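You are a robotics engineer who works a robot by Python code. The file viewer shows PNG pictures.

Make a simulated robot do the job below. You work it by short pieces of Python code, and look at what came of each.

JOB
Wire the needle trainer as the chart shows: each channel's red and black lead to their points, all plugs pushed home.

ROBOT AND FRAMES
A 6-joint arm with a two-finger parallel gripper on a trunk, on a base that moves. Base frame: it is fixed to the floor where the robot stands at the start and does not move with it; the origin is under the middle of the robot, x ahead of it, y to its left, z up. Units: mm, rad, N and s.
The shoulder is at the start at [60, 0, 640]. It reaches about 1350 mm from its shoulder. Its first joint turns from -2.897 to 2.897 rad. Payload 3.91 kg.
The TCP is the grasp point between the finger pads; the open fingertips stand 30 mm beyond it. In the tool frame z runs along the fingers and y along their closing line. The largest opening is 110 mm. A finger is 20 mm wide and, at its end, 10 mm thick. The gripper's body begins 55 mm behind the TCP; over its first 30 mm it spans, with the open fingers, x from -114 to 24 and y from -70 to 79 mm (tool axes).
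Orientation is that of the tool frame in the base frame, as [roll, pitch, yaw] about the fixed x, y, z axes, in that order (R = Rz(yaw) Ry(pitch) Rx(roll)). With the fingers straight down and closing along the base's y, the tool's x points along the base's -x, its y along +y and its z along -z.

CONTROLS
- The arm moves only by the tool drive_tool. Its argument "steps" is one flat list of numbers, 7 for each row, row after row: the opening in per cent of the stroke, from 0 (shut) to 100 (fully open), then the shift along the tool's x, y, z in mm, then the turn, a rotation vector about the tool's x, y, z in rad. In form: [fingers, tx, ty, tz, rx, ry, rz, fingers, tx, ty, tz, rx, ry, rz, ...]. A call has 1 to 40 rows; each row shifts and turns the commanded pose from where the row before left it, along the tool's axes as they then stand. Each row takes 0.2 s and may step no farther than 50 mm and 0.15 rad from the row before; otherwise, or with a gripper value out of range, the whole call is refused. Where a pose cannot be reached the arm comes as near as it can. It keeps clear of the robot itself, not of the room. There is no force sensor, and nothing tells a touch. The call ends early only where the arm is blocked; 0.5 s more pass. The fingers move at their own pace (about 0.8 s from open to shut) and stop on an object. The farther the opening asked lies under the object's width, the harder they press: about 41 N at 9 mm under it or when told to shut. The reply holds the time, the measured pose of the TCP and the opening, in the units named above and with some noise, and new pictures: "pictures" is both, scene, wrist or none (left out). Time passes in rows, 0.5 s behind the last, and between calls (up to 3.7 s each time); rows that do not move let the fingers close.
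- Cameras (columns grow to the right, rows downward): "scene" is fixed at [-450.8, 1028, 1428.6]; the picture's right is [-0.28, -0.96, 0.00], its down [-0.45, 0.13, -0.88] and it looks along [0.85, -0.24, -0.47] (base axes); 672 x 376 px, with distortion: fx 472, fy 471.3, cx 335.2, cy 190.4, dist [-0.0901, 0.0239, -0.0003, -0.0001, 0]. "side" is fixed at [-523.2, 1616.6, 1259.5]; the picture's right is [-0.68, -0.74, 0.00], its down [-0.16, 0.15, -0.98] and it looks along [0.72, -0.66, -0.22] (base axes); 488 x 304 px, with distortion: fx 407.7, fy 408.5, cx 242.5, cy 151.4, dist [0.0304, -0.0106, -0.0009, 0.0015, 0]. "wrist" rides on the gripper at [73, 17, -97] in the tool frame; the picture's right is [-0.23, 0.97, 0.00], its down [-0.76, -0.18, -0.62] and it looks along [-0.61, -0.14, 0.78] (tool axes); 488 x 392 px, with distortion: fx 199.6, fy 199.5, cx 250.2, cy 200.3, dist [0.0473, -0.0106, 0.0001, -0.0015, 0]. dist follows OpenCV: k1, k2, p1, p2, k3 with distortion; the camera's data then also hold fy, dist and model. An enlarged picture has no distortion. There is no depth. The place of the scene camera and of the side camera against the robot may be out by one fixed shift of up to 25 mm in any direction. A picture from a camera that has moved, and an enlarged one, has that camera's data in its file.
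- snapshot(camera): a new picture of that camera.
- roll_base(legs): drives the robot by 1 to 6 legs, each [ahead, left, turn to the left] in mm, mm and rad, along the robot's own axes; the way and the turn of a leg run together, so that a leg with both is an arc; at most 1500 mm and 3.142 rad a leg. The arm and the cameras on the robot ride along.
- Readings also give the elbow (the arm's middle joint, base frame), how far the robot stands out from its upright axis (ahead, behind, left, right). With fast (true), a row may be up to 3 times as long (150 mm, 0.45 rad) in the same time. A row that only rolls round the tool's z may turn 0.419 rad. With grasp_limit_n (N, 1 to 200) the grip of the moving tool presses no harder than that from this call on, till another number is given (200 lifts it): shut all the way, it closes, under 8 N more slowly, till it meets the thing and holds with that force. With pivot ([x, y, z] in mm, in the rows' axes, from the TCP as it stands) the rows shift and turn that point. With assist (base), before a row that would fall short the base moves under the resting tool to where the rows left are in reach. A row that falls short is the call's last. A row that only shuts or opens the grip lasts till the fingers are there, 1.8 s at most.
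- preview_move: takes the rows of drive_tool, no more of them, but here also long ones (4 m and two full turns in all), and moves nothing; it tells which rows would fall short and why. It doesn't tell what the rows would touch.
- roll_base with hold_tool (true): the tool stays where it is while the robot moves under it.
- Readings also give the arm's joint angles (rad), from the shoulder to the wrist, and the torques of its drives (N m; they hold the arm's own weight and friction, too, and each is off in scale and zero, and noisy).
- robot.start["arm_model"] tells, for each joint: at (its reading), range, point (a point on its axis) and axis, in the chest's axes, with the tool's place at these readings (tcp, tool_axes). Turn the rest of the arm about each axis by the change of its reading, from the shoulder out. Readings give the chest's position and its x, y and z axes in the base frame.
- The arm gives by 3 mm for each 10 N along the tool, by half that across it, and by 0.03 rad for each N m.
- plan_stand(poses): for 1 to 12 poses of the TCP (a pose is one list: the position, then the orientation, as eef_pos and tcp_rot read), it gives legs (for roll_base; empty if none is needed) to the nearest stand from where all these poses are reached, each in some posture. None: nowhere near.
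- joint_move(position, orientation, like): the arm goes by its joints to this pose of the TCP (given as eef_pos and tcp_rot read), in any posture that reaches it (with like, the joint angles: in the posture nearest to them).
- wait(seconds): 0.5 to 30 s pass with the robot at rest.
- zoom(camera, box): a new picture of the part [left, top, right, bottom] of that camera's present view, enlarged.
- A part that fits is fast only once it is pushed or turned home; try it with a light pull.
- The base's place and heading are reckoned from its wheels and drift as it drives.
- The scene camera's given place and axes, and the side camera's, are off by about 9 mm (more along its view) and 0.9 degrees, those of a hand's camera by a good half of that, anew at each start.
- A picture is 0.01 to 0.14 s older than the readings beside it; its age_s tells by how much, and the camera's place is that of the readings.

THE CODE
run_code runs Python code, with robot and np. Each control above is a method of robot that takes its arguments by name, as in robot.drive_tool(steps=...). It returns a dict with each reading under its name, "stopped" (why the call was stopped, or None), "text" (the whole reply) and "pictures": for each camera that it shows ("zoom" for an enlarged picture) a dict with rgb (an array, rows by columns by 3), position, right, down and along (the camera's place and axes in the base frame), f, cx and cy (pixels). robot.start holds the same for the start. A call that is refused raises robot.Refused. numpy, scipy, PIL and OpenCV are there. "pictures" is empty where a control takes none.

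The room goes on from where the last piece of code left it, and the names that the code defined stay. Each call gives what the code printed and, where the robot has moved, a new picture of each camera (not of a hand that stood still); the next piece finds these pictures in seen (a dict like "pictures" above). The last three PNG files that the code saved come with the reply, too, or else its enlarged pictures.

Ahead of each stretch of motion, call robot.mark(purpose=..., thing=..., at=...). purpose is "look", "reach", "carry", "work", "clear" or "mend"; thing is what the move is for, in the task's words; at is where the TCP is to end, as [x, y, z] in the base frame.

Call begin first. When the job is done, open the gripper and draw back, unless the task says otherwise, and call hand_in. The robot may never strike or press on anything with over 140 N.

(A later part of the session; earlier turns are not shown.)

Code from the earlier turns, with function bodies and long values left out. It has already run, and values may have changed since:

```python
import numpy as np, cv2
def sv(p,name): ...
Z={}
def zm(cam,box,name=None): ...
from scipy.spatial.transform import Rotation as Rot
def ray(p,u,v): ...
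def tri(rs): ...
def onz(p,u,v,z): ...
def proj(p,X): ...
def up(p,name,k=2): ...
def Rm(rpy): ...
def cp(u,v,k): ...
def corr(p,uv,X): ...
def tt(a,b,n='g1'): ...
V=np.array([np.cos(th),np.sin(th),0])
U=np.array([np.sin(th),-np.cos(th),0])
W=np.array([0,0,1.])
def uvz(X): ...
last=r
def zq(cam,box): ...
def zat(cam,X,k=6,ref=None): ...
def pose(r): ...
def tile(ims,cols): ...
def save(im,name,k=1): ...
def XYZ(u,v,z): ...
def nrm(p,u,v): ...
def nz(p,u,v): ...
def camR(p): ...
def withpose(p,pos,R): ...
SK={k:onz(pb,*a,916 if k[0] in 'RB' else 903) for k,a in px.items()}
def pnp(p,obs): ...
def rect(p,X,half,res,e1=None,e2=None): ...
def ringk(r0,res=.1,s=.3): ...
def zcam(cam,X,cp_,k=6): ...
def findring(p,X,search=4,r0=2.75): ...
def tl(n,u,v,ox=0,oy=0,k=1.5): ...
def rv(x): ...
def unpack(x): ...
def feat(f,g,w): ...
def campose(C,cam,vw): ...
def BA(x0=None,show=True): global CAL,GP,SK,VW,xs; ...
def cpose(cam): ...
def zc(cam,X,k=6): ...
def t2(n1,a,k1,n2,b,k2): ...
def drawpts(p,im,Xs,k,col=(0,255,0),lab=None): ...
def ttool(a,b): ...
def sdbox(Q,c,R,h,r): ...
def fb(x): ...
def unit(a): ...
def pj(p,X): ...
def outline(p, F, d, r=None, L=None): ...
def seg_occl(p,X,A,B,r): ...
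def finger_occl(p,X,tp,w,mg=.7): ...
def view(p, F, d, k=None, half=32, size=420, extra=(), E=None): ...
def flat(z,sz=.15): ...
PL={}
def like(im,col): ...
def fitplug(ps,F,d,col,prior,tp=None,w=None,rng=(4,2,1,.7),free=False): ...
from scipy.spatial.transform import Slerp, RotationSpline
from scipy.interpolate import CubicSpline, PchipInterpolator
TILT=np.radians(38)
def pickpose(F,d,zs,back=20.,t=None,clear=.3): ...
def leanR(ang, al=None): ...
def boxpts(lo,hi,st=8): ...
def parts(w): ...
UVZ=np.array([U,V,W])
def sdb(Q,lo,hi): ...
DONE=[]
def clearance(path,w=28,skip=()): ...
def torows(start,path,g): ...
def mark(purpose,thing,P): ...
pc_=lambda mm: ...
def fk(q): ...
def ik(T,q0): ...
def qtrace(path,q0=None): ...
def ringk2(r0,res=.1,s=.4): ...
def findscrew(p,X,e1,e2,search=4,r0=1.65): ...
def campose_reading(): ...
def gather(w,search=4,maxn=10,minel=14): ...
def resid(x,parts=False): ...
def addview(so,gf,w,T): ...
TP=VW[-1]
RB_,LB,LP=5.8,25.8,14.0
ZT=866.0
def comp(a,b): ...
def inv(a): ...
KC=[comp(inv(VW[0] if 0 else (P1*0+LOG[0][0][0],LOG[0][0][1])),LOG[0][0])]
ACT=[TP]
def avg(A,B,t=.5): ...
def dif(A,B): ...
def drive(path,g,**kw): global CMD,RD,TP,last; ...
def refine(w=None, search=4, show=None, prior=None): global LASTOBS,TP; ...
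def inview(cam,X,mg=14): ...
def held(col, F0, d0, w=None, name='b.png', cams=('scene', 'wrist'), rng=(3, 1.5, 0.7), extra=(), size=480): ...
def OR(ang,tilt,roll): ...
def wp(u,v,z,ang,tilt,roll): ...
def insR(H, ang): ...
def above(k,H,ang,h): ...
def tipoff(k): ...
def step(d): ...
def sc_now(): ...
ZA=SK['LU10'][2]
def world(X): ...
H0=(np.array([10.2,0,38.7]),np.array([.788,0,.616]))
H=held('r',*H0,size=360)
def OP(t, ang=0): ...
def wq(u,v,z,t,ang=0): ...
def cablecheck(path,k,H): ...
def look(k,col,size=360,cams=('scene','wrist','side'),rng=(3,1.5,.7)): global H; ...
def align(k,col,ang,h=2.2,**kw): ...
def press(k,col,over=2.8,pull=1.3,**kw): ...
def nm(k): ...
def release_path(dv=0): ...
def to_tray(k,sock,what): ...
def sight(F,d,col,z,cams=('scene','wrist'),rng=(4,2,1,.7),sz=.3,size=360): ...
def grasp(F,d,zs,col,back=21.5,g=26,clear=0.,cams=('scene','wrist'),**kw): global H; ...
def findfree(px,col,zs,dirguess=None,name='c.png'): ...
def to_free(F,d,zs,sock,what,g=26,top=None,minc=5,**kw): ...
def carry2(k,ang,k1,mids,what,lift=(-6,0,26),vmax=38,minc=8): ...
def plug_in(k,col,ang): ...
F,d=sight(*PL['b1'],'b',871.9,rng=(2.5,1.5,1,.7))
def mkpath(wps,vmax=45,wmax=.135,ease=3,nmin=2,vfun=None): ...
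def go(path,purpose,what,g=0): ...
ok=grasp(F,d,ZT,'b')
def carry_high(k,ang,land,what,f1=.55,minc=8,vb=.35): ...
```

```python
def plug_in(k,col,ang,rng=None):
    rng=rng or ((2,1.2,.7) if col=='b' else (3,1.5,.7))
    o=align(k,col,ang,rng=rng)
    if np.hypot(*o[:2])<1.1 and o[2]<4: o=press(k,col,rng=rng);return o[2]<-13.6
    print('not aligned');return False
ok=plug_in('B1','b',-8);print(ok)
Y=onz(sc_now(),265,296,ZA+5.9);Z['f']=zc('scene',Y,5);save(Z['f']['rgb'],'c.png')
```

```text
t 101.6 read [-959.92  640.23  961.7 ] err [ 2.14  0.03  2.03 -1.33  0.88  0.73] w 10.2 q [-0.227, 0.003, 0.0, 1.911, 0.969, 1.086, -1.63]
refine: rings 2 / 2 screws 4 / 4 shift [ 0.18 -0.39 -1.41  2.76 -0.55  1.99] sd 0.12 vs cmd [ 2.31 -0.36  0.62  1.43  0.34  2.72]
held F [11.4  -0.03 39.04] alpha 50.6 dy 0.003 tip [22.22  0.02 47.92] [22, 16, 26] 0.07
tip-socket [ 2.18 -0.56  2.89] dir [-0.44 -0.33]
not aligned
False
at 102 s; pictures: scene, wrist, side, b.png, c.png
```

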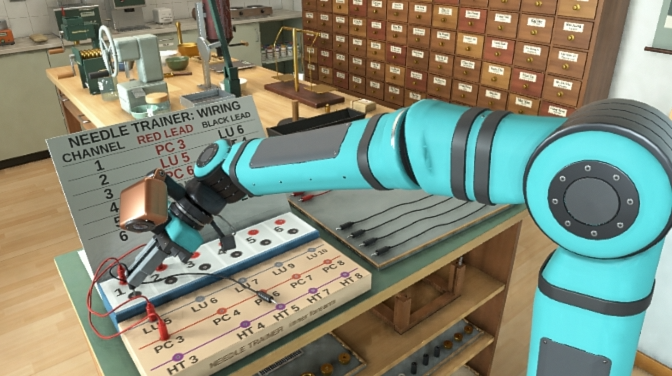

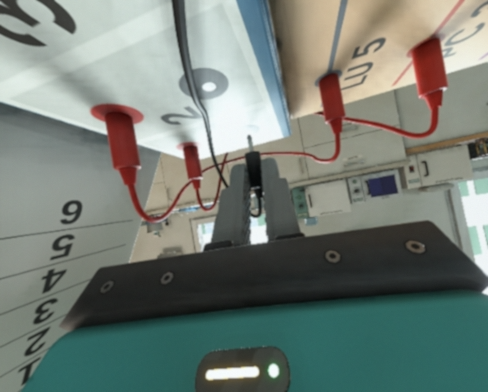

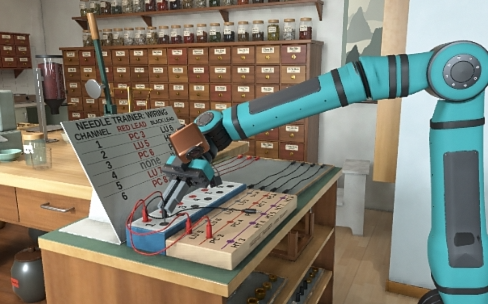

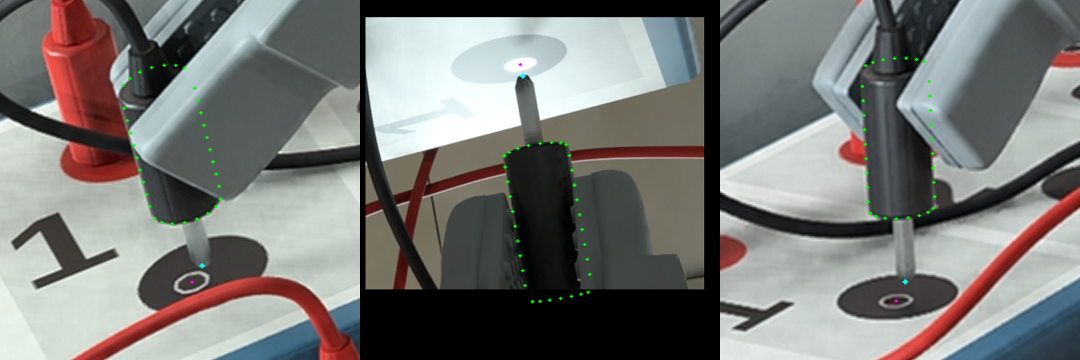

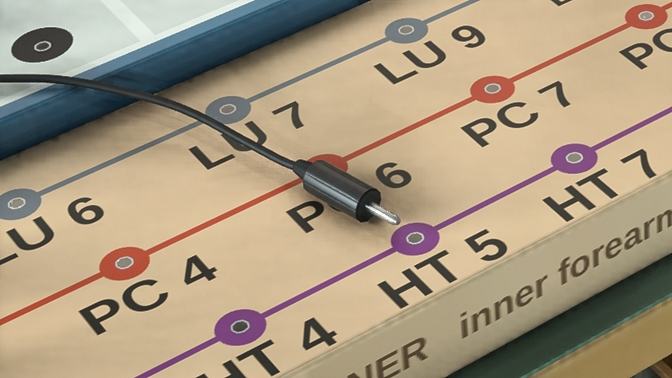

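```python
def nudge(k,col,rng):
    o=uvz(TP[0]+TP[1]@(H[0]+LP*H[1])-SK[k]);drive([step([-o[0],-o[1],2-o[2]])],0);return look(k,col,rng=rng)
def plug_in(k,col,ang,rng=None,first=True):
    rng=rng or ((2,1.2,.7) if col=='b' else (3,1.5,.7))
    o=align(k,col,ang,rng=rng) if first else look(k,col,rng=rng)
    if np.hypot(*o[:2])>=1.1 and np.hypot(*o[:2])<4: o=nudge(k,col,rng)
    if np.hypot(*o[:2])<1.1 and o[2]<4: o=press(k,col,rng=rng);return o[2]<-13.6
    print('not aligned');return False
ok=plug_in('B1','b',-8,first=False);print(ok)
F,d=findfree((265,296),'b',ZA,dirguess=-80)
DONE.append('B1')
for t in (38,36,34,32):
    for da in (0,10,20,30):
        d2=rv([0,0,np.radians(da)])@d;G=pickpose(F-19*d+19*d2,d2,ZA,back=22,t=np.radians(t));c=clearance([G],28);print(t,da,{k:v[:2] for k,v in c.items() if k!='cam'})
DONE.pop()
```

```text
refine: rings 2 / 2 screws 4 / 4 shift [-0.02 -0.01 -0.01  1.19 -0.3   1.2 ] sd 0.12 vs cmd [ 2.3  -0.38  0.61  2.62  0.04  3.92]
held F [11.39 -0.04 38.99] alpha 50.6 dy 0.0 tip [22.21 -0.03 47.89] [22, 16, 26] 0.07
tip-socket [ 2.2  -0.49  2.9 ] dir [-0.46 -0.07]
t 102.2 read [-962.43  639.78  960.  ] err [-0.48 -0.53  0.62 -4.53  1.98 -1.98] w 10.2 q [-0.232, 0.003, 0.0, 1.911, 0.97, 1.082, -1.628]
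refine: rings 2 / 2 screws 2 / 4 shift [-0.25 -0.32 -0.41  2.88 -2.27  1.22] sd 0.18 vs cmd [-0.73 -0.85  0.22 -1.65 -0.28 -0.76]
held F [11.49 -0.25 39.03] alpha 51.3 dy -0.012 tip [22.41 -0.42 47.78] [21, 16, 22] 0.1
tip-socket [-0.45 -0.56  2.11] dir [0.37 0.44]
t 104.6 read [-962.1   640.65  944.89] err [ 0.14  0.62  0.3  -1.9   0.86 -4.16] w 10.2 q [-0.23, 0.012, 0.0, 1.934, 0.983, 1.065, -1.656]
refine: rings 1 / 1 screws 2 / 3 shift [ 0.34 -0.39 -1.47  2.29  0.28  0.14] sd 0.22 vs cmd [ 0.48  0.23 -1.17  0.38  1.15 -4.02]
held F [11.61 -0.   39.33] alpha 51.1 dy -0.007 tip [22.51 -0.1  48.12] [16, 16, 19] 0.13
tip-socket [  0.2    0.05 -14.32] dir [0.13 0.2 ]
torques [-0.61, -25.16, 2.27, -22.28, 1.01, 0.28, 0.11]
True
Traceback (most recent call last):
  File "code52", line 11, in <module>
    F,d=findfree((265,296),'b',ZA,dirguess=-80)
        ~~~~~~~~^^^^^^^^^^^^^^^^^^^^^^^^^^^^^^^
  File "code44", line 7, in findfree
    n,lab,st,ce=cv2.connectedComponentsWithStats(m);i=1+np.argmin(np.linalg.norm(ce[1:]-140,axis=1));c=Y+(ce[i][0]-140)*.25*U-(ce[i][1]-140)*.25*V
                                                        ~~~~~~~~~^^^^^^^^^^^^^^^^^^^^^^^^^^^^^^^^^^^
ValueError: attempt to get argmin of an empty sequence
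at 105 s; pictures: scene, wrist, side, b.png
```

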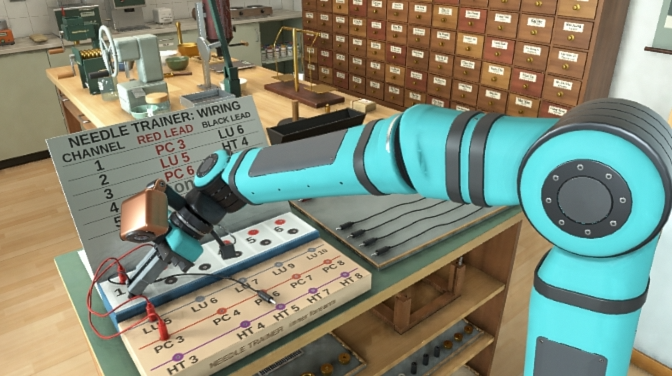

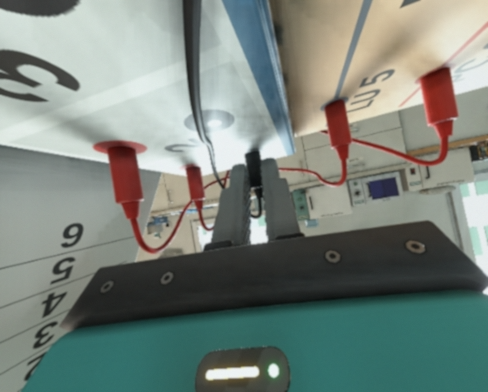

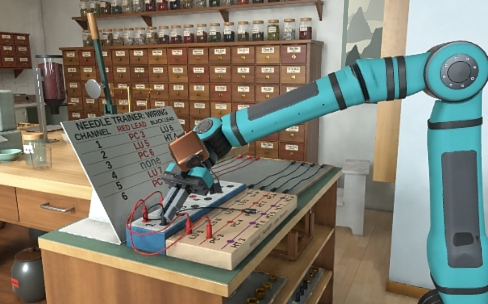

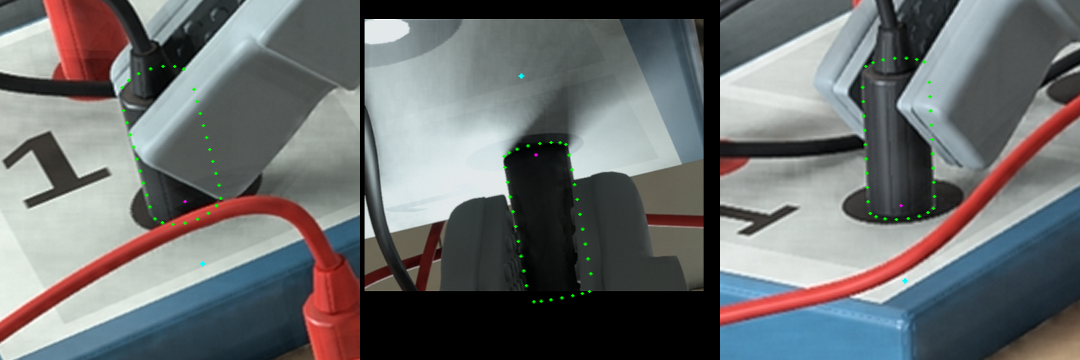

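```python
p=zc('scene',Y,5);zf=ZA+5.9
F=onz(p,369,205,zf);d=unit(F-onz(p,310,172,zf))
F,d,inf=fitplug([p],F,d,'b',flat(zf,.05),rng=(3,1.5,.7));print(uvz(F),uvz(d),inf['n'],inf['med']);save(view(p,F,d,size=360),'c.png')
DONE.append('B1')
for t in (38,36,34):
    for da in (0,10,20,30):
        d2=rv([0,0,np.radians(da)])@d;G=pickpose(F-19*d+19*d2,d2,ZA,back=22,t=np.radians(t));c=clearance([G],28);print(t,da,{k:v[:2] for k,v in c.items() if k in('hand','brown','wrist')})
DONE.pop()
```

```text
[-809.44  500.18  901.67] [ 0.14 -0.99  0.  ] [47] 0.11
38 0 {'hand': (46.3, 'box'), 'brown': (-4.8, 'box'), 'wrist': (82.5, 'box')}
38 10 {'hand': (44.8, 'box'), 'brown': (-4.8, 'box'), 'wrist': (82.5, 'box')}
38 20 {'hand': (44.4, 'box'), 'brown': (-1.7, 'box'), 'wrist': (82.5, 'box')}
38 30 {'hand': (44.4, 'box'), 'brown': (2.9, 'box'), 'wrist': (82.5, 'box')}
36 0 {'hand': (49.0, 'box'), 'brown': (-0.9, 'box'), 'wrist': (86.1, 'box')}
36 10 {'hand': (47.2, 'box'), 'brown': (-0.9, 'box'), 'wrist': (86.1, 'box')}
36 20 {'hand': (46.7, 'box'), 'brown': (2.6, 'box'), 'wrist': (86.1, 'box')}
36 30 {'hand': (46.6, 'box'), 'brown': (7.5, 'box'), 'wrist': (86.2, 'box')}
34 0 {'hand': (51.6, 'box'), 'brown': (3.0, 'box'), 'wrist': (89.5, 'box')}
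34 10 {'hand': (49.7, 'box'), 'brown': (3.0, 'box'), 'wrist': (89.5, 'box')}
34 20 {'hand': (48.9, 'box'), 'brown': (6.2, 'box'), 'wrist': (89.5, 'box')}
34 30 {'hand': (48.7, 'box'), 'brown': (11.3, 'box'), 'wrist': (89.8, 'box')}
at 105 s; pictures: c.png
```

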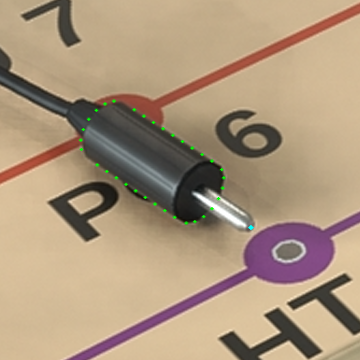

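```python
def yawed(F,d,da):
    d2=rv([0,0,np.radians(da)])@d;return F-19*d+19*d2,d2
F2,d2=yawed(F,d,22);t35=np.radians(35)
G=pickpose(F2,d2,ZA,back=21,t=t35);print(ik(G,[-.4,0,0,1.9,-.3,1.8,-.3]),clearance([G],32))
to_free(F2,d2,ZA,'B1','free plug of the channel 1 black lead',g=32,t=t35,minc=3.5)
F,d=sight(F,d,'b',ZA+5.9,rng=(2.5,1.5,.7))
```

```text
[-0.34  0.06  0.    1.85 -0.11  1.84 -0.19] {'fing': (0.3, 'arm', 0), 'hand': (47.8, 'box', 0), 'brown': (4.7, 'box', 0), 'cam': (150.2, 'arm', 0), 'wrist': (87.8, 'box', 0)}
16 {'fing': (24.3, 'arm', 11), 'hand': (71.7, 'box', 11), 'brown': (27.2, 'box', 11), 'cam': (136.6, 'box', 0), 'wrist': (111.8, 'box', 11)} {'fing': (0.3, 'arm', 0), 'hand': (47.8, 'box', 0), 'brown': (4.7, 'box', 0), 'cam': (150.2, 'arm', 0), 'wrist': (87.8, 'box', 0)}
q min [-0.34 -0.06  0.    1.7  -0.12  1.08 -1.65] max [-0.2   0.05  0.    1.92  0.98  1.88 -0.2 ] step [0.02 0.02 0.   0.04 0.15 0.09 0.19]
t 108.9 read [-817.66  529.6   951.08] err [ 0.55  0.23  0.7  -0.3   2.25  1.13] w 32.3 q [-0.342, 0.045, 0.0, 1.808, -0.115, 1.883, -0.197]
refine: rings 10 / 10 screws 8 / 8 shift [-0.55  0.4  -0.28 -1.08 -1.93  1.8 ] sd 0.05 vs cmd [ 0.    0.63  0.42 -1.38  0.32  2.93]
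plug [-809.49  500.39  901.51] [ 0.15 -0.99  0.  ] [48, 51] 0.16
at 109 s; pictures: scene, wrist, side, a.png
```

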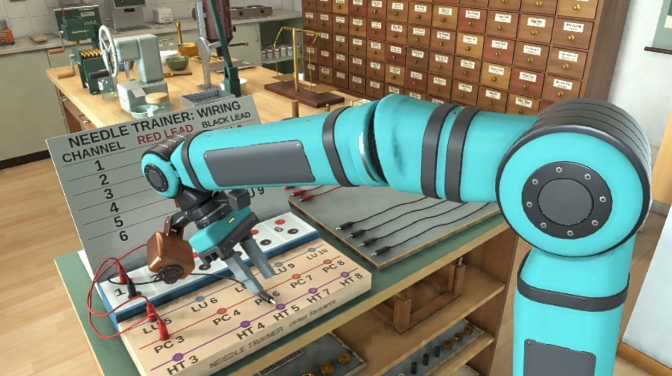

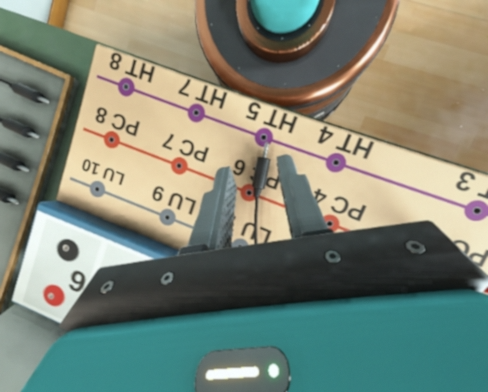

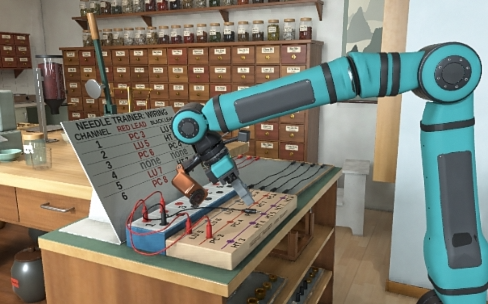

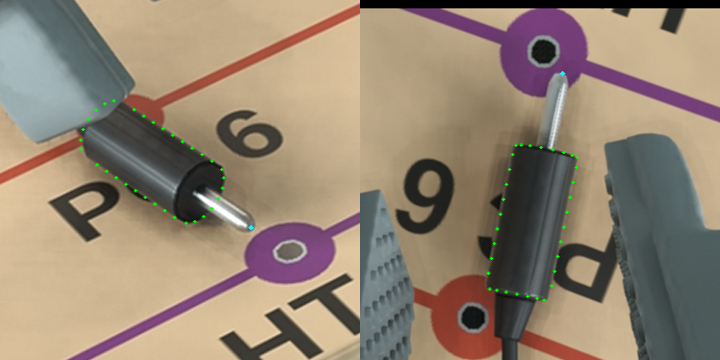

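```python
def Hnom(t,back=21.5): 
    e=np.array([np.cos(t),0,np.sin(t)]);return np.array([-10,0,30])+back*e+5.4*np.array([np.sin(t),0,-np.cos(t)]),e
def grasp(F,d,zs,col,back=21.5,g=26,clear=0.,cams=('scene','wrist'),t=TILT,slow=False):
    global H,H0
    G=pickpose(F,d,zs,back=back,clear=clear,t=t);h=TP[0][2]-G[0][2];H0=Hnom(t)
    gs=[pc_(g)]*5+([pc_(x) for x in (g-7,g-13,13.5)] if slow else [])+[0,0]
    drive([(G[0]+h*.75*W,G[1]),(G[0]+h*.42*W,G[1]),(G[0]+h*.15*W,G[1])]+[G]*(len(gs)-3),gs)
    refine();H=held(col,*H0,size=360,cams=cams)
    hh=(H[0]-[-10,0,30])@[np.sin(t),0,-np.cos(t)];bk=(H[0]-[-10,0,30])@H0[1];print('axis over corner',round(hh,1),'back',round(bk,1))
    return 9.5<last['width']<12.5 and hh>4 and 18<bk<25
ok=grasp(*yawed(F,d,22),ZA,'b',back=21,g=32,clear=.3,t=t35,slow=True);print(ok)
```

```text
t 111.7 read [-818.24  528.76  926.52] err [-0.43  0.06  0.14 -2.18  3.   -1.08] w 10.8 q [-0.342, 0.052, 0.0, 1.847, -0.113, 1.841, -0.192]
refine: rings 10 / 10 screws 7 / 7 shift [ 0.55 -0.15 -0.3  -1.18 -1.04  1.23] sd 0.05 vs cmd [ 0.12 -0.09 -0.15 -3.36  1.96  0.14]
held F [12.86  0.43 39.39] alpha 54.0 dy 0.012 tip [24.19  0.6  47.61] [30, 19] 0.07
axis over corner 5.4 back 24.1
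True
at 112 s; pictures: scene, wrist, side, b.png
```

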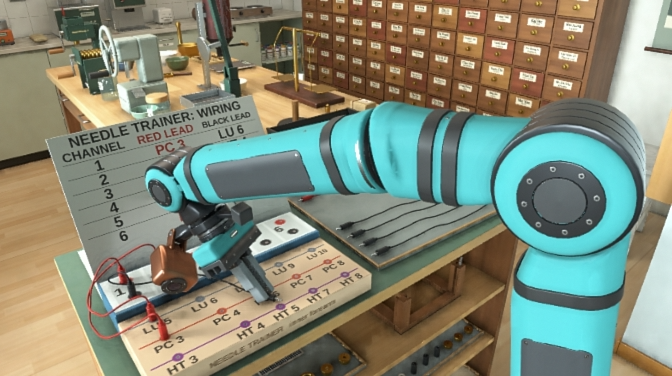

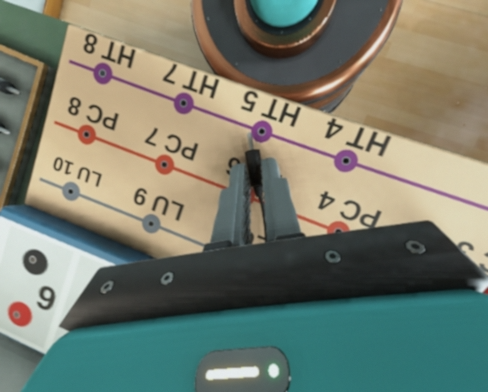

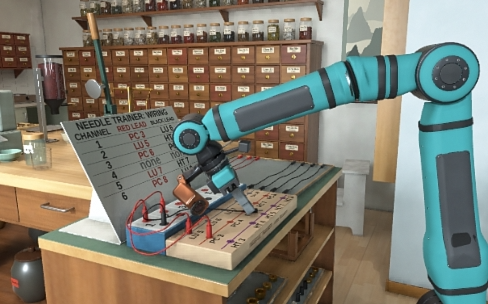

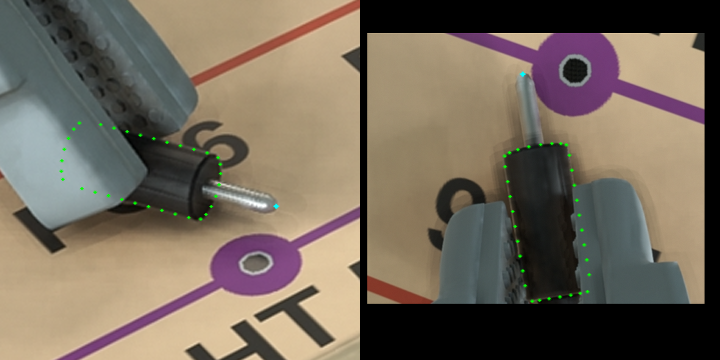

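```python
carry2('LU6',-12,'B1',[(-850,560,1075,-12,-40),(-975,610,1190,18,-18),(-1040,600,1140,38,-10),(-995,565,1060,50,-10),(-915,572,1010,54,-12)],'black lead plug to LU 6',lift=(-3,3,28))
look('LU6','b',rng=(2,1.2,.7));print(clearance([above('LU6',H,-12,-17)],22))
```

```text
23 {'fing': (21.8, 'box', 20), 'hand': (56.9, 'box', 20), 'brown': (61.1, 'R2', 0), 'cam': (37.9, 'arm', 20), 'wrist': (91.2, 'box', 20)}
q min [-0.44 -0.15  0.    1.34 -0.12  1.09 -1.75] max [-0.07  0.06  0.    2.08  1.05  1.89 -0.2 ] step [0.07 0.05 0.   0.12 0.13 0.12 0.13]
span 233
t 116.8 read [-870.29  580.24  955.67] err [ 1.16  0.88  0.67 -0.68 -3.1   2.38] w 10.8 q [-0.07, -0.131, 0.0, 2.079, 1.049, 1.145, -1.749]
refine: rings 5 / 5 screws 4 / 4 shift [ 0.81 -0.02 -0.52  0.5  -1.27  2.24] sd 0.06 vs cmd [ 1.97  0.86  0.16 -0.18 -4.37  4.61]
held F [12.81 -0.18 39.52] alpha 54.9 dy -0.01 tip [24.27 -0.32 47.57] [28, 18, 30] 0.15
tip-socket [ 2.16  1.51 12.01] dir [0.25 0.58]
{'fing': (3.5, 'box', 0), 'hand': (27.5, 'box', 0), 'brown': (112.4, 'arm', 0), 'cam': (9.3, 'arm', 0), 'wrist': (64.6, 'box', 0)}
at 117 s; pictures: scene, wrist, side, b.png
```

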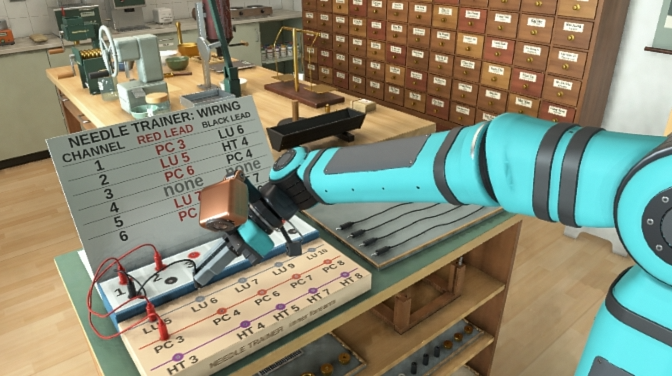

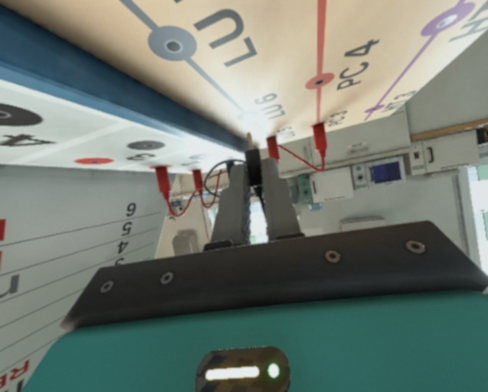

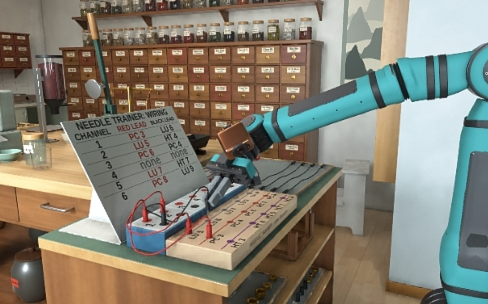

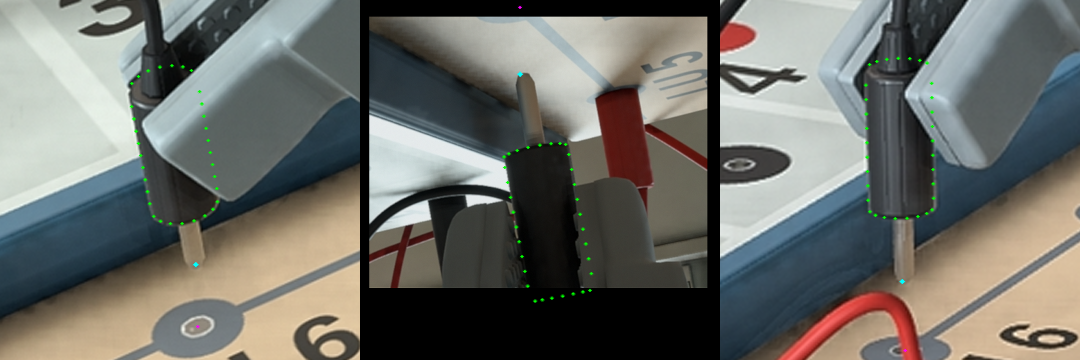

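```python
ok=plug_in('LU6','b',-12);print(ok)
def overview(u=-930,v=610,k=3):
    Y=XYZ(u,v,930);save(tile([zc('scene',Y,k)['rgb'],zc('side',Y,k+.7)['rgb']],2),'c.png')
overview()
```

```text
t 117.6 read [-872.51  578.82  946.53] err [-1.07 -0.26  1.25  2.78  3.7  -5.68] w 10.8 q [-0.073, -0.131, 0.0, 2.098, 1.061, 1.129, -1.756]
refine: rings 3 / 3 screws 3 / 3 shift [ 0.67 -0.85 -0.74 -0.19 -2.76  2.34] sd 0.12 vs cmd [-0.4  -1.11  0.51  2.59  0.94 -3.33]
held F [12.67  0.09 39.78] alpha 54.0 dy 0.005 tip [23.99  0.16 48.02] [25, 18, 29] 0.16
tip-socket [-1.05 -1.27  2.72] dir [-1.15 -0.53]
t 118.2 read [-872.22  579.92  945.08] err [-1.42  0.69  0.01 -0.67  2.62 -2.18] w 10.8 q [-0.072, -0.126, 0.0, 2.096, 1.061, 1.129, -1.759]
refine: rings 3 / 3 screws 3 / 3 shift [ 0.81 -0.02 -0.82  0.33 -2.31  2.93] sd 0.13 vs cmd [-0.61  0.67 -0.81 -0.34  0.31  0.75]
held F [12.67  0.11 39.75] alpha 54.1 dy 0.007 tip [24.01  0.21 47.95] [24, 18, 28] 0.13
tip-socket [-0.57  0.57  1.22] dir [-1.04 -0.67]
t 120.5 read [-872.29  579.11  929.33] err [-1.45 -0.22 -0.82  1.61  0.59 -3.  ] w 10.8 q [-0.073, -0.12, 0.0, 2.119, 1.073, 1.112, -1.787]
refine: rings 2 / 2 screws 3 / 3 shift [ 0.93  0.03 -0.15  1.82 -1.61 -0.39] sd 0.11 vs cmd [-0.52 -0.19 -0.97  3.42 -1.02 -3.38]
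held F [12.98  0.03 39.48] alpha 54.7 dy 0.005 tip [24.4   0.1  47.57] [25, 18, 29] 0.08
tip-socket [  0.09   0.05 -13.98] dir [-0.36 -0.46]
torques [-0.24, -18.93, 2.27, -22.73, 1.48, 0.77, 0.04]
True
at 121 s; pictures: scene, wrist, side, b.png, c.png
```

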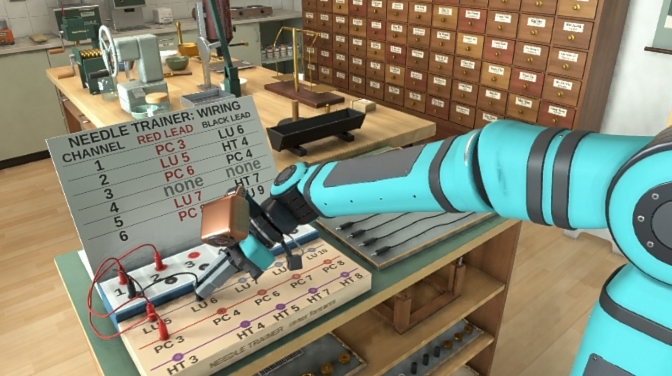

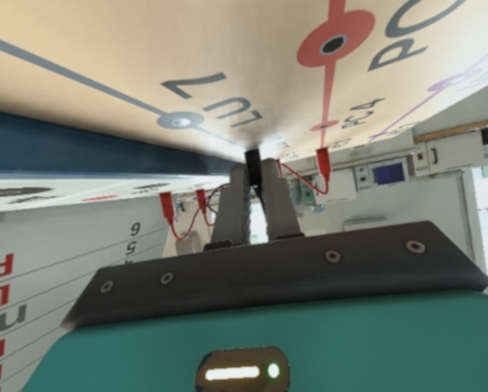

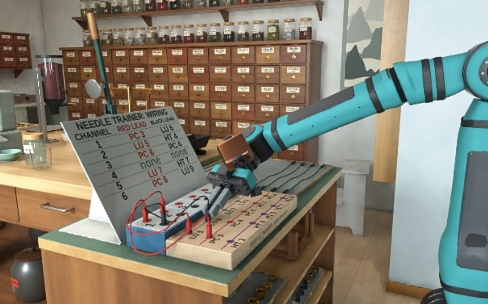

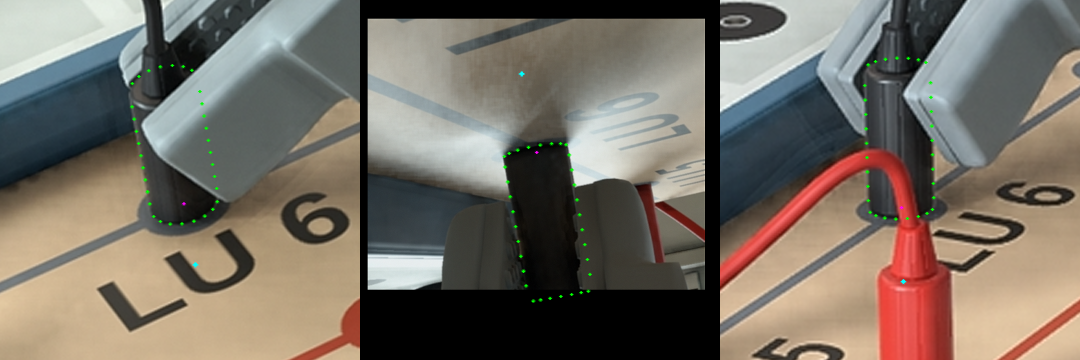

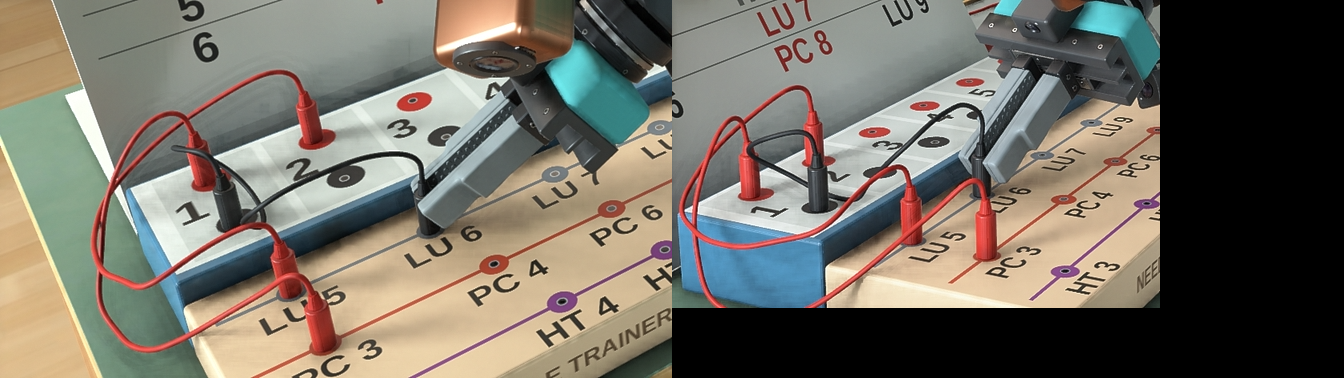

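```python
to_tray('b2','LU6','black lead for channel 2')
F,d=sight(*PL['b2'],'b',871.9,rng=(2.5,1.5,1,.7))
```

```text
26 {'fing': (24.3, 'tray', 21), 'hand': (82.7, 'tray', 21), 'brown': (33.4, 'tray', 21), 'cam': (119.0, 'arm', 0), 'wrist': (120.7, 'tray', 21)}
q min [-0.06 -0.16  0.    1.74  0.6   1.13 -1.78] max [0.46 0.12 0.   2.11 1.06 1.58 1.05] step [0.03 0.02 0.   0.05 0.05 0.03 0.18]
t 127.6 read [-512.    633.87  920.9 ] err [ 1.06 -0.58  0.81 -3.49  6.15  3.82] w 25.3 q [0.459, 0.11, 0.0, 1.803, 0.606, 1.539, 1.044]
refine: rings 3 / 3 screws 7 / 7 shift [ 0.09  0.34 -0.68  1.99  3.18 -0.28] sd 0.16 vs cmd [ 1.16 -0.24  0.13 -1.49  9.32  3.55]
plug [-544.94  637.11  871.65] [-1.    0.05  0.01] [52, 52] 0.18
at 128 s; pictures: scene, wrist, side, a.png
```

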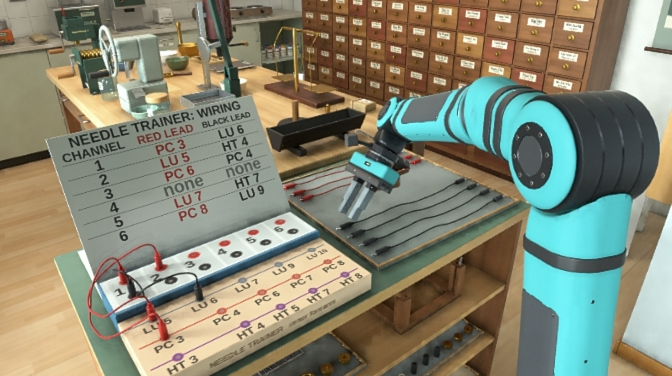

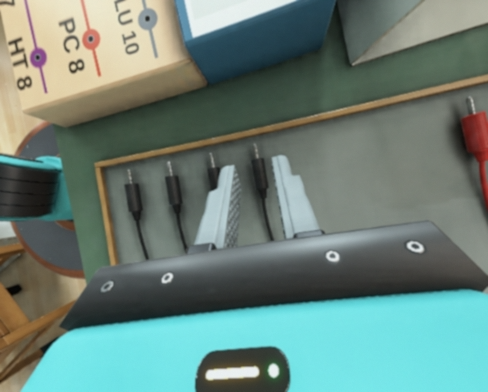

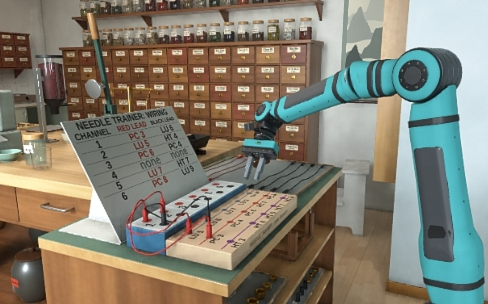

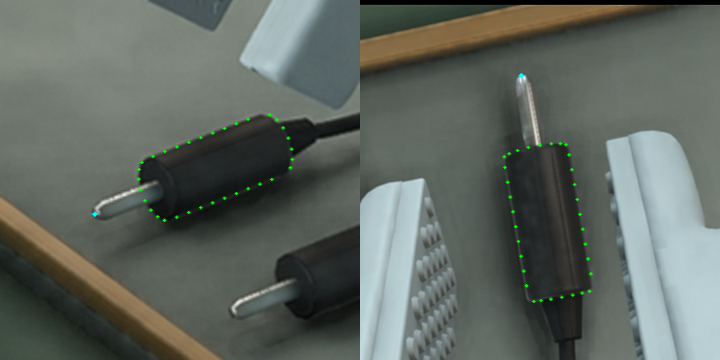

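```python
def lift_over(land,zs,what):
    u,v,z=uvz(TP[0]);tu,tv=land[0]-5,land[1]-45;zt=zs+360+22
    wps=[TP,wp(u,v,z+30,-4,38,176),wp(u+20,v-2,1100,-20,38,112),wp(u+20,v-8,1240,-36,38,60),wp((u+tu)/2+15,(v+tv)/2-4,max(zt,1292)+3,-36,40,34),wp(tu,tv,zt,-32,42,18)]
    path=mkpath(wps,vmax=40,wmax=.143,vfun=lambda p:np.interp(p[2],[1080,1200,1260,1290],[44,21,21,26]))
    c=clearance(path[2:],11);print(len(path),c);Q=qtrace(path)
    assert min(x[0] for x in c.values())>8 and Q[:,5].max()<1.97
    mark('carry',what,path[-1][0]);drive(path,0)
def hang(land,zs):
    Y=XYZ(land[0],land[1],zs+40);Z['h1']=zc('scene',Y,4);Z['h2']=zc('side',Y,5)
    save(tile([Z['h1']['rgb'],Z['h2']['rgb']],2),'c.png')
ok=grasp(F,d,ZT,'b')
if ok: lift_over((-660,662),910,'black lead for channel 2');hang((-660,662),910)
```

```text
t 129.4 read [-512.48  636.21  896.26] err [ 0.41  0.71  0.46 -1.86 -1.04 -6.24] w 10.6 q [0.456, 0.122, 0.0, 1.833, 0.6, 1.499, 1.023]
refine: rings 0 / 0 screws 7 / 7 shift [ 0.13  0.17 -0.57  0.42  0.1  -0.23] sd 0.42 vs cmd [ 0.53  0.89 -0.1  -1.43 -0.94 -6.47]
held F [10.95  0.29 38.36] alpha 51.5 dy 0.006 tip [21.91  0.37 47.08] [26, 14] 0.18
axis over corner 6.3 back 21.7
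24 {'fing': (53.7, 'tray', 0), 'hand': (107.4, 'tray', 0), 'brown': (72.8, 'tray', 0), 'cam': (190.4, 'chart', 0), 'wrist': (152.8, 'tray', 0)}
q min [ 0.24 -0.07  0.    1.26  0.6   1.51 -0.83] max [0.51 0.13 0.   1.82 0.69 1.7  1.01] step [0.04 0.02 0.   0.05 0.01 0.02 0.12]
t 134.8 read [-668.22  617.61 1291.29] err [-3.22  0.61 -0.71 -2.28 -1.29  2.49] w 10.6 q [0.237, -0.079, 0.0, 1.339, 0.691, 1.604, -0.822]
at 137 s; pictures: scene, wrist, side, b.png, c.png
```

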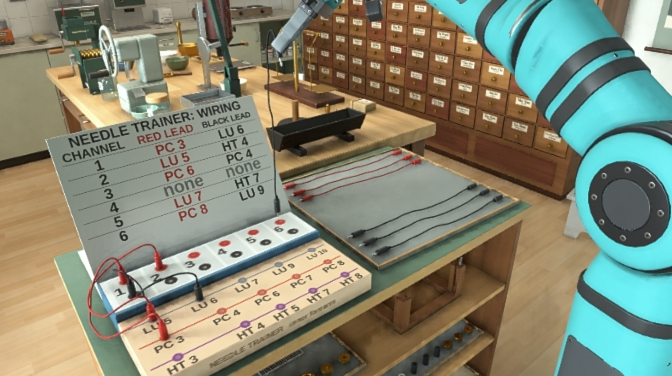

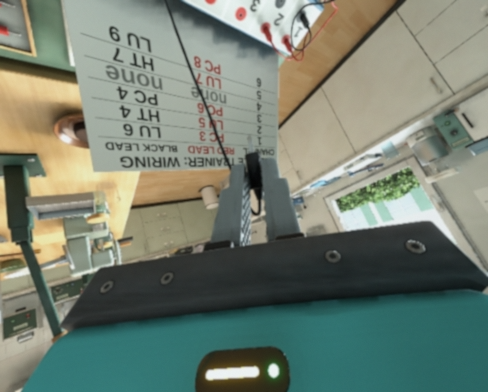

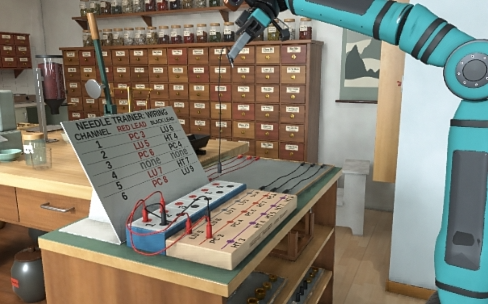

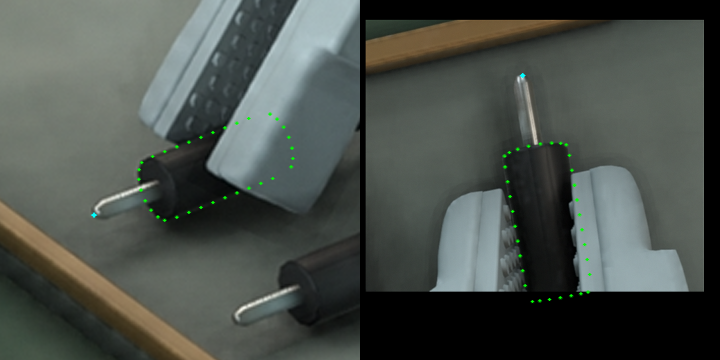

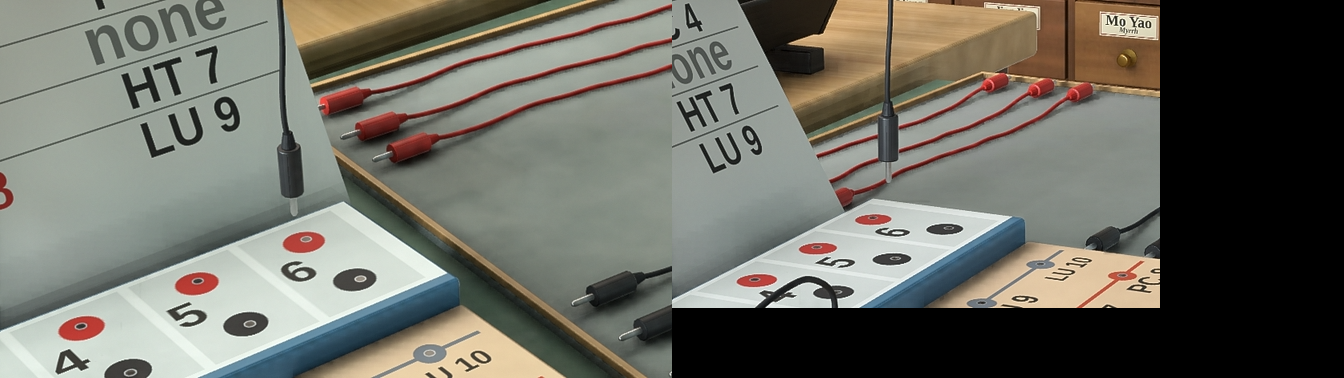

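```python
tip=t2('h1',(294,215),1,'h2',(216,183),1)[0];print(tip,tip-uvz(TP[0]))
def lay(k,ang,tip,land,zs,what,run=120,vb=.2):
    u,v,z=uvz(TP[0]);pre=above(k,(H[0],H0[1]),ang,12);u1,v1,z1=uvz(pre[0])
    tu,tv,tz=u+land[0]-tip[0],v+land[1]-tip[1],z-(tip[2]-zs)
    wps=[TP,wp(tu-4,tv,tz-2,-30,43,15),wp(tu-45,tv,tz-48,-26,45,10),wp(tu-run,tv+vb*(v1-tv),tz-run-10,-14+ang/2,49,2),wp(u1+.12*(tu-u1)*.6,v1+.15*(tv-v1),z1+60,ang,51,0),pre]
    path=mkpath(wps,vmax=30,wmax=.143,vfun=lambda p:np.interp(p[2],[tz-130,tz-50],[34,18]))
    c=clearance(path,11);c2=clearance([above(k,H,ang,-14)],22);print(len(path),c,c2);Q=qtrace(path)
    assert min(x[0] for x in c.values())>8 and Q[:,5].max()<1.97 and min(x[0] for x in c2.values())>3
    mark('carry',what,pre[0]);drive(path,0)
lay('B2',-8,tip,(-658,660),910,'black lead plug to channel 2 black socket');look('B2','b',rng=(2,1.2,.7));overview(-800,630,2.2)
```

```text
[-681.65  669.65  938.15] [ -13.43   52.04 -353.13]
20 {'fing': (28.7, 'R2', 19), 'hand': (66.7, 'LU6', 19), 'brown': (118.9, 'LU6', 19), 'cam': (44.6, 'box', 19), 'wrist': (99.9, 'box', 19)} {'fing': (5.8, 'box', 0), 'hand': (47.8, 'box', 0), 'brown': (93.0, 'LU6', 0), 'cam': (19.9, 'box', 0), 'wrist': (75.1, 'box', 0)}
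q min [-0.12 -0.13  0.    1.35  0.69  1.17 -1.7 ] max [ 0.29 -0.01  0.    1.93  0.98  1.6  -0.84] step [0.05 0.02 0.   0.04 0.02 0.04 0.08]
t 142.6 read [-896.4   640.11  967.38] err [ 1.32  0.58 -0.82 -0.68 -3.47  1.24] w 10.5 q [-0.115, -0.017, 0.0, 1.927, 0.972, 1.173, -1.7]
refine: rings 3 / 3 screws 4 / 4 shift [ 0.41 -0.3  -0.97  2.11 -1.28  0.74] sd 0.08 vs cmd [ 1.73  0.28 -1.8   1.43 -4.75  1.98]
held F [11.11 -0.1  38.06] alpha 52.4 dy -0.001 tip [22.21 -0.12 46.6 ] [21, 14, 25] 0.11
tip-socket [ 2.44  0.65 10.16] dir [0.7 0.1]
at 143 s; pictures: scene, wrist, side, b.png, c.png
```

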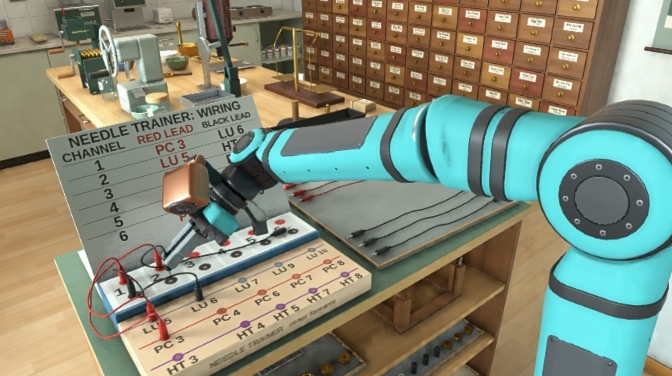

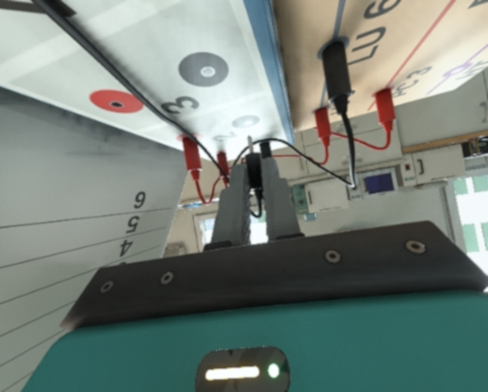

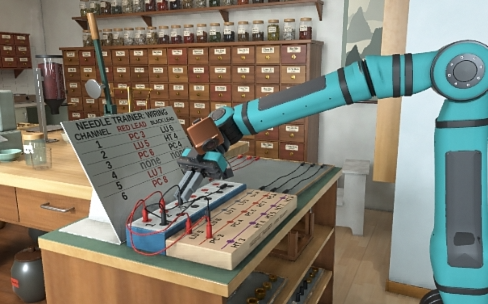

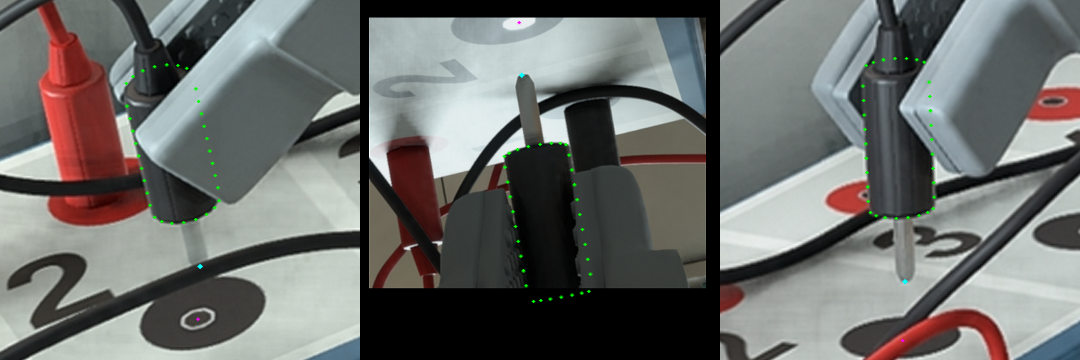

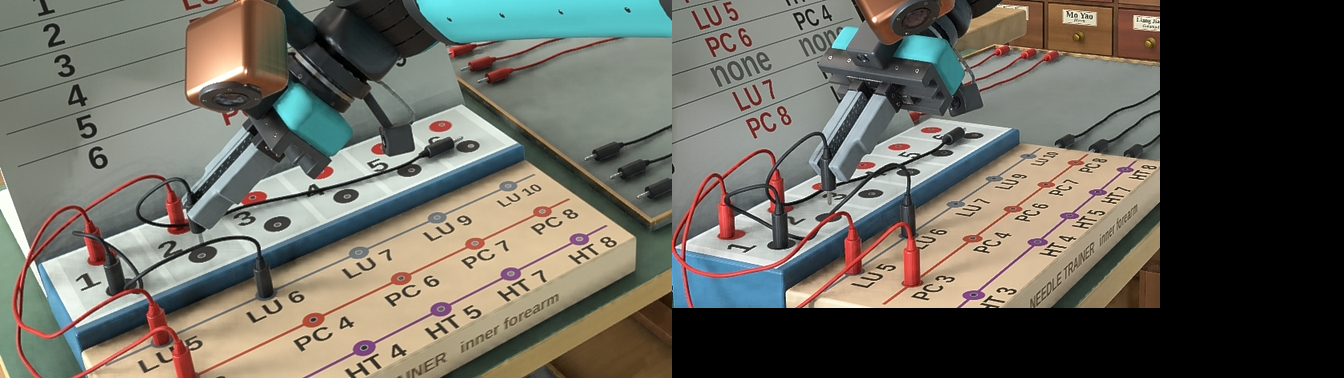

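```python
ok=plug_in('B2','b',-8);print(ok)
def seedfree(px,col,zs,name='c.png',angs=(-40,-20,0,20,40)):
    z=zs+5.9;Y=onz(sc_now(),*px,z);p=zc('scene',Y)
    im,g=rect(p,Y,35,.25);f=im.astype('f4')
    m=(like(im,'r')>1.0) if col=='r' else ((f.mean(2)<125)&(f.max(2)-f.min(2)<28))
    m=cv2.morphologyEx(m.astype('u1'),cv2.MORPH_CLOSE,np.ones((5,5),'u1')).astype('f4')
    best=None
    for a in np.arange(angs[0]-10,angs[-1]+11,5):
        d=U*np.cos(np.radians(a))+V*np.sin(np.radians(a));X,Yo=outline(p,Y+13*d,d);Q=X-p['position'];Q=p['position']+Q*((z-p['position'][2])/Q[:,2])[:,None]-Y
        pl=cv2.convexHull(np.round(np.stack([Q@U,-Q@V],1)*4+90).astype('i4'));k=np.zeros((181,181),'f4');cv2.fillConvexPoly(k,pl,1)
        k2=cv2.dilate(k,np.ones((17,17),'u1'))-k;s=cv2.filter2D(m,-1,k/k.sum()-k2/k2.sum())[80:200,80:200];i,j=np.unravel_index(s.argmax(),s.shape)
        if best is None or s.max()>best[0]: best=(s.max(),Y+(j-60)*.25*U-(i-60)*.25*V+13*d,d)
    F,d,inf=fitplug([p],best[1],best[2],col,flat(z,.05),rng=(2,1.2,.7));print('free plug',round(best[0],2),uvz(F),uvz(d),inf['n'],inf['med']);save(view(p,F,d,size=300),name);return F,d
F,d=seedfree((279,232),'b',910)
E=np.array([dif(a,comp(comp(ACT[1],inv(KC[1])),k)) for a,k in zip(ACT,KC)]);print(E[-14:])
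```

```text
t 143.4 read [-898.91  639.2   958.85] err [-1.04  0.01  0.67 -3.09  0.35 -0.77] w 10.5 q [-0.117, -0.016, 0.0, 1.943, 0.991, 1.164, -1.717]
refine: rings 4 / 4 screws 4 / 4 shift [ 0.77 -0.9  -0.22  1.93 -0.5   0.7 ] sd 0.07 vs cmd [-0.27 -0.89  0.45 -1.17 -0.15 -0.07]
held F [11.09 -0.15 38.29] alpha 52.0 dy 0.003 tip [22.12 -0.11 46.91] [22, 12, 25] 0.1
tip-socket [-0.56 -0.91  2.52] dir [-0.47 -0.24]
t 145.7 read [-898.44  639.3   942.49] err [-0.87  0.09 -0.72  0.5   1.27 -1.02] w 10.2 q [-0.115, -0.007, 0.0, 1.965, 1.004, 1.148, -1.749]
refine: rings 2 / 2 screws 3 / 4 shift [ 0.64 -0.11 -0.65  1.47  0.46 -0.08] sd 0.13 vs cmd [-0.23 -0.02 -1.36  1.97  1.73 -1.1 ]
held F [11.46 -0.08 38.15] alpha 53.0 dy -0.011 tip [22.64 -0.23 46.56] [16, 16, 16] 0.11
tip-socket [  0.3    0.13 -14.42] dir [0.6  0.49]
torques [2.24, -25.23, 2.23, -23.23, 1.02, 0.4, 0.06]
True
free plug 0.41 [-681.05  646.99  915.9 ] [ 1.    0.04 -0.01] [43] 0.06
[[-0.57 -0.83 -3.43  5.19 -6.37  5.3 ]
 [-0.   -0.52 -4.59  5.57 -5.23  1.28]
 [ 0.11  0.26 -4.04  4.19 -4.9   4.21]
 [ 0.35  0.27 -4.2   0.84 -2.94  4.35]
 [ 2.02  0.87 -4.16  0.66 -7.31  8.97]
 [ 1.7  -0.25 -3.67  3.23 -6.38  5.62]
 [ 1.09  0.42 -4.47  2.9  -6.06  6.38]
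 [ 0.66  0.28 -5.43  6.31 -7.1   2.99]
 [ 1.73  1.18 -2.42  4.84  2.24  6.51]
 [ 2.2   2.18 -2.51  3.41  1.28  0.05]
 [-0.51  1.43 -3.09  1.13 -0.    2.54]
 [ 1.17  1.5  -4.87  2.55 -4.76  4.52]
 [ 0.94  0.61 -4.43  1.38 -4.91  4.45]
 [ 0.78  0.62 -5.79  3.35 -3.19  3.35]]
at 146 s; pictures: scene, wrist, side, b.png, c.png
```

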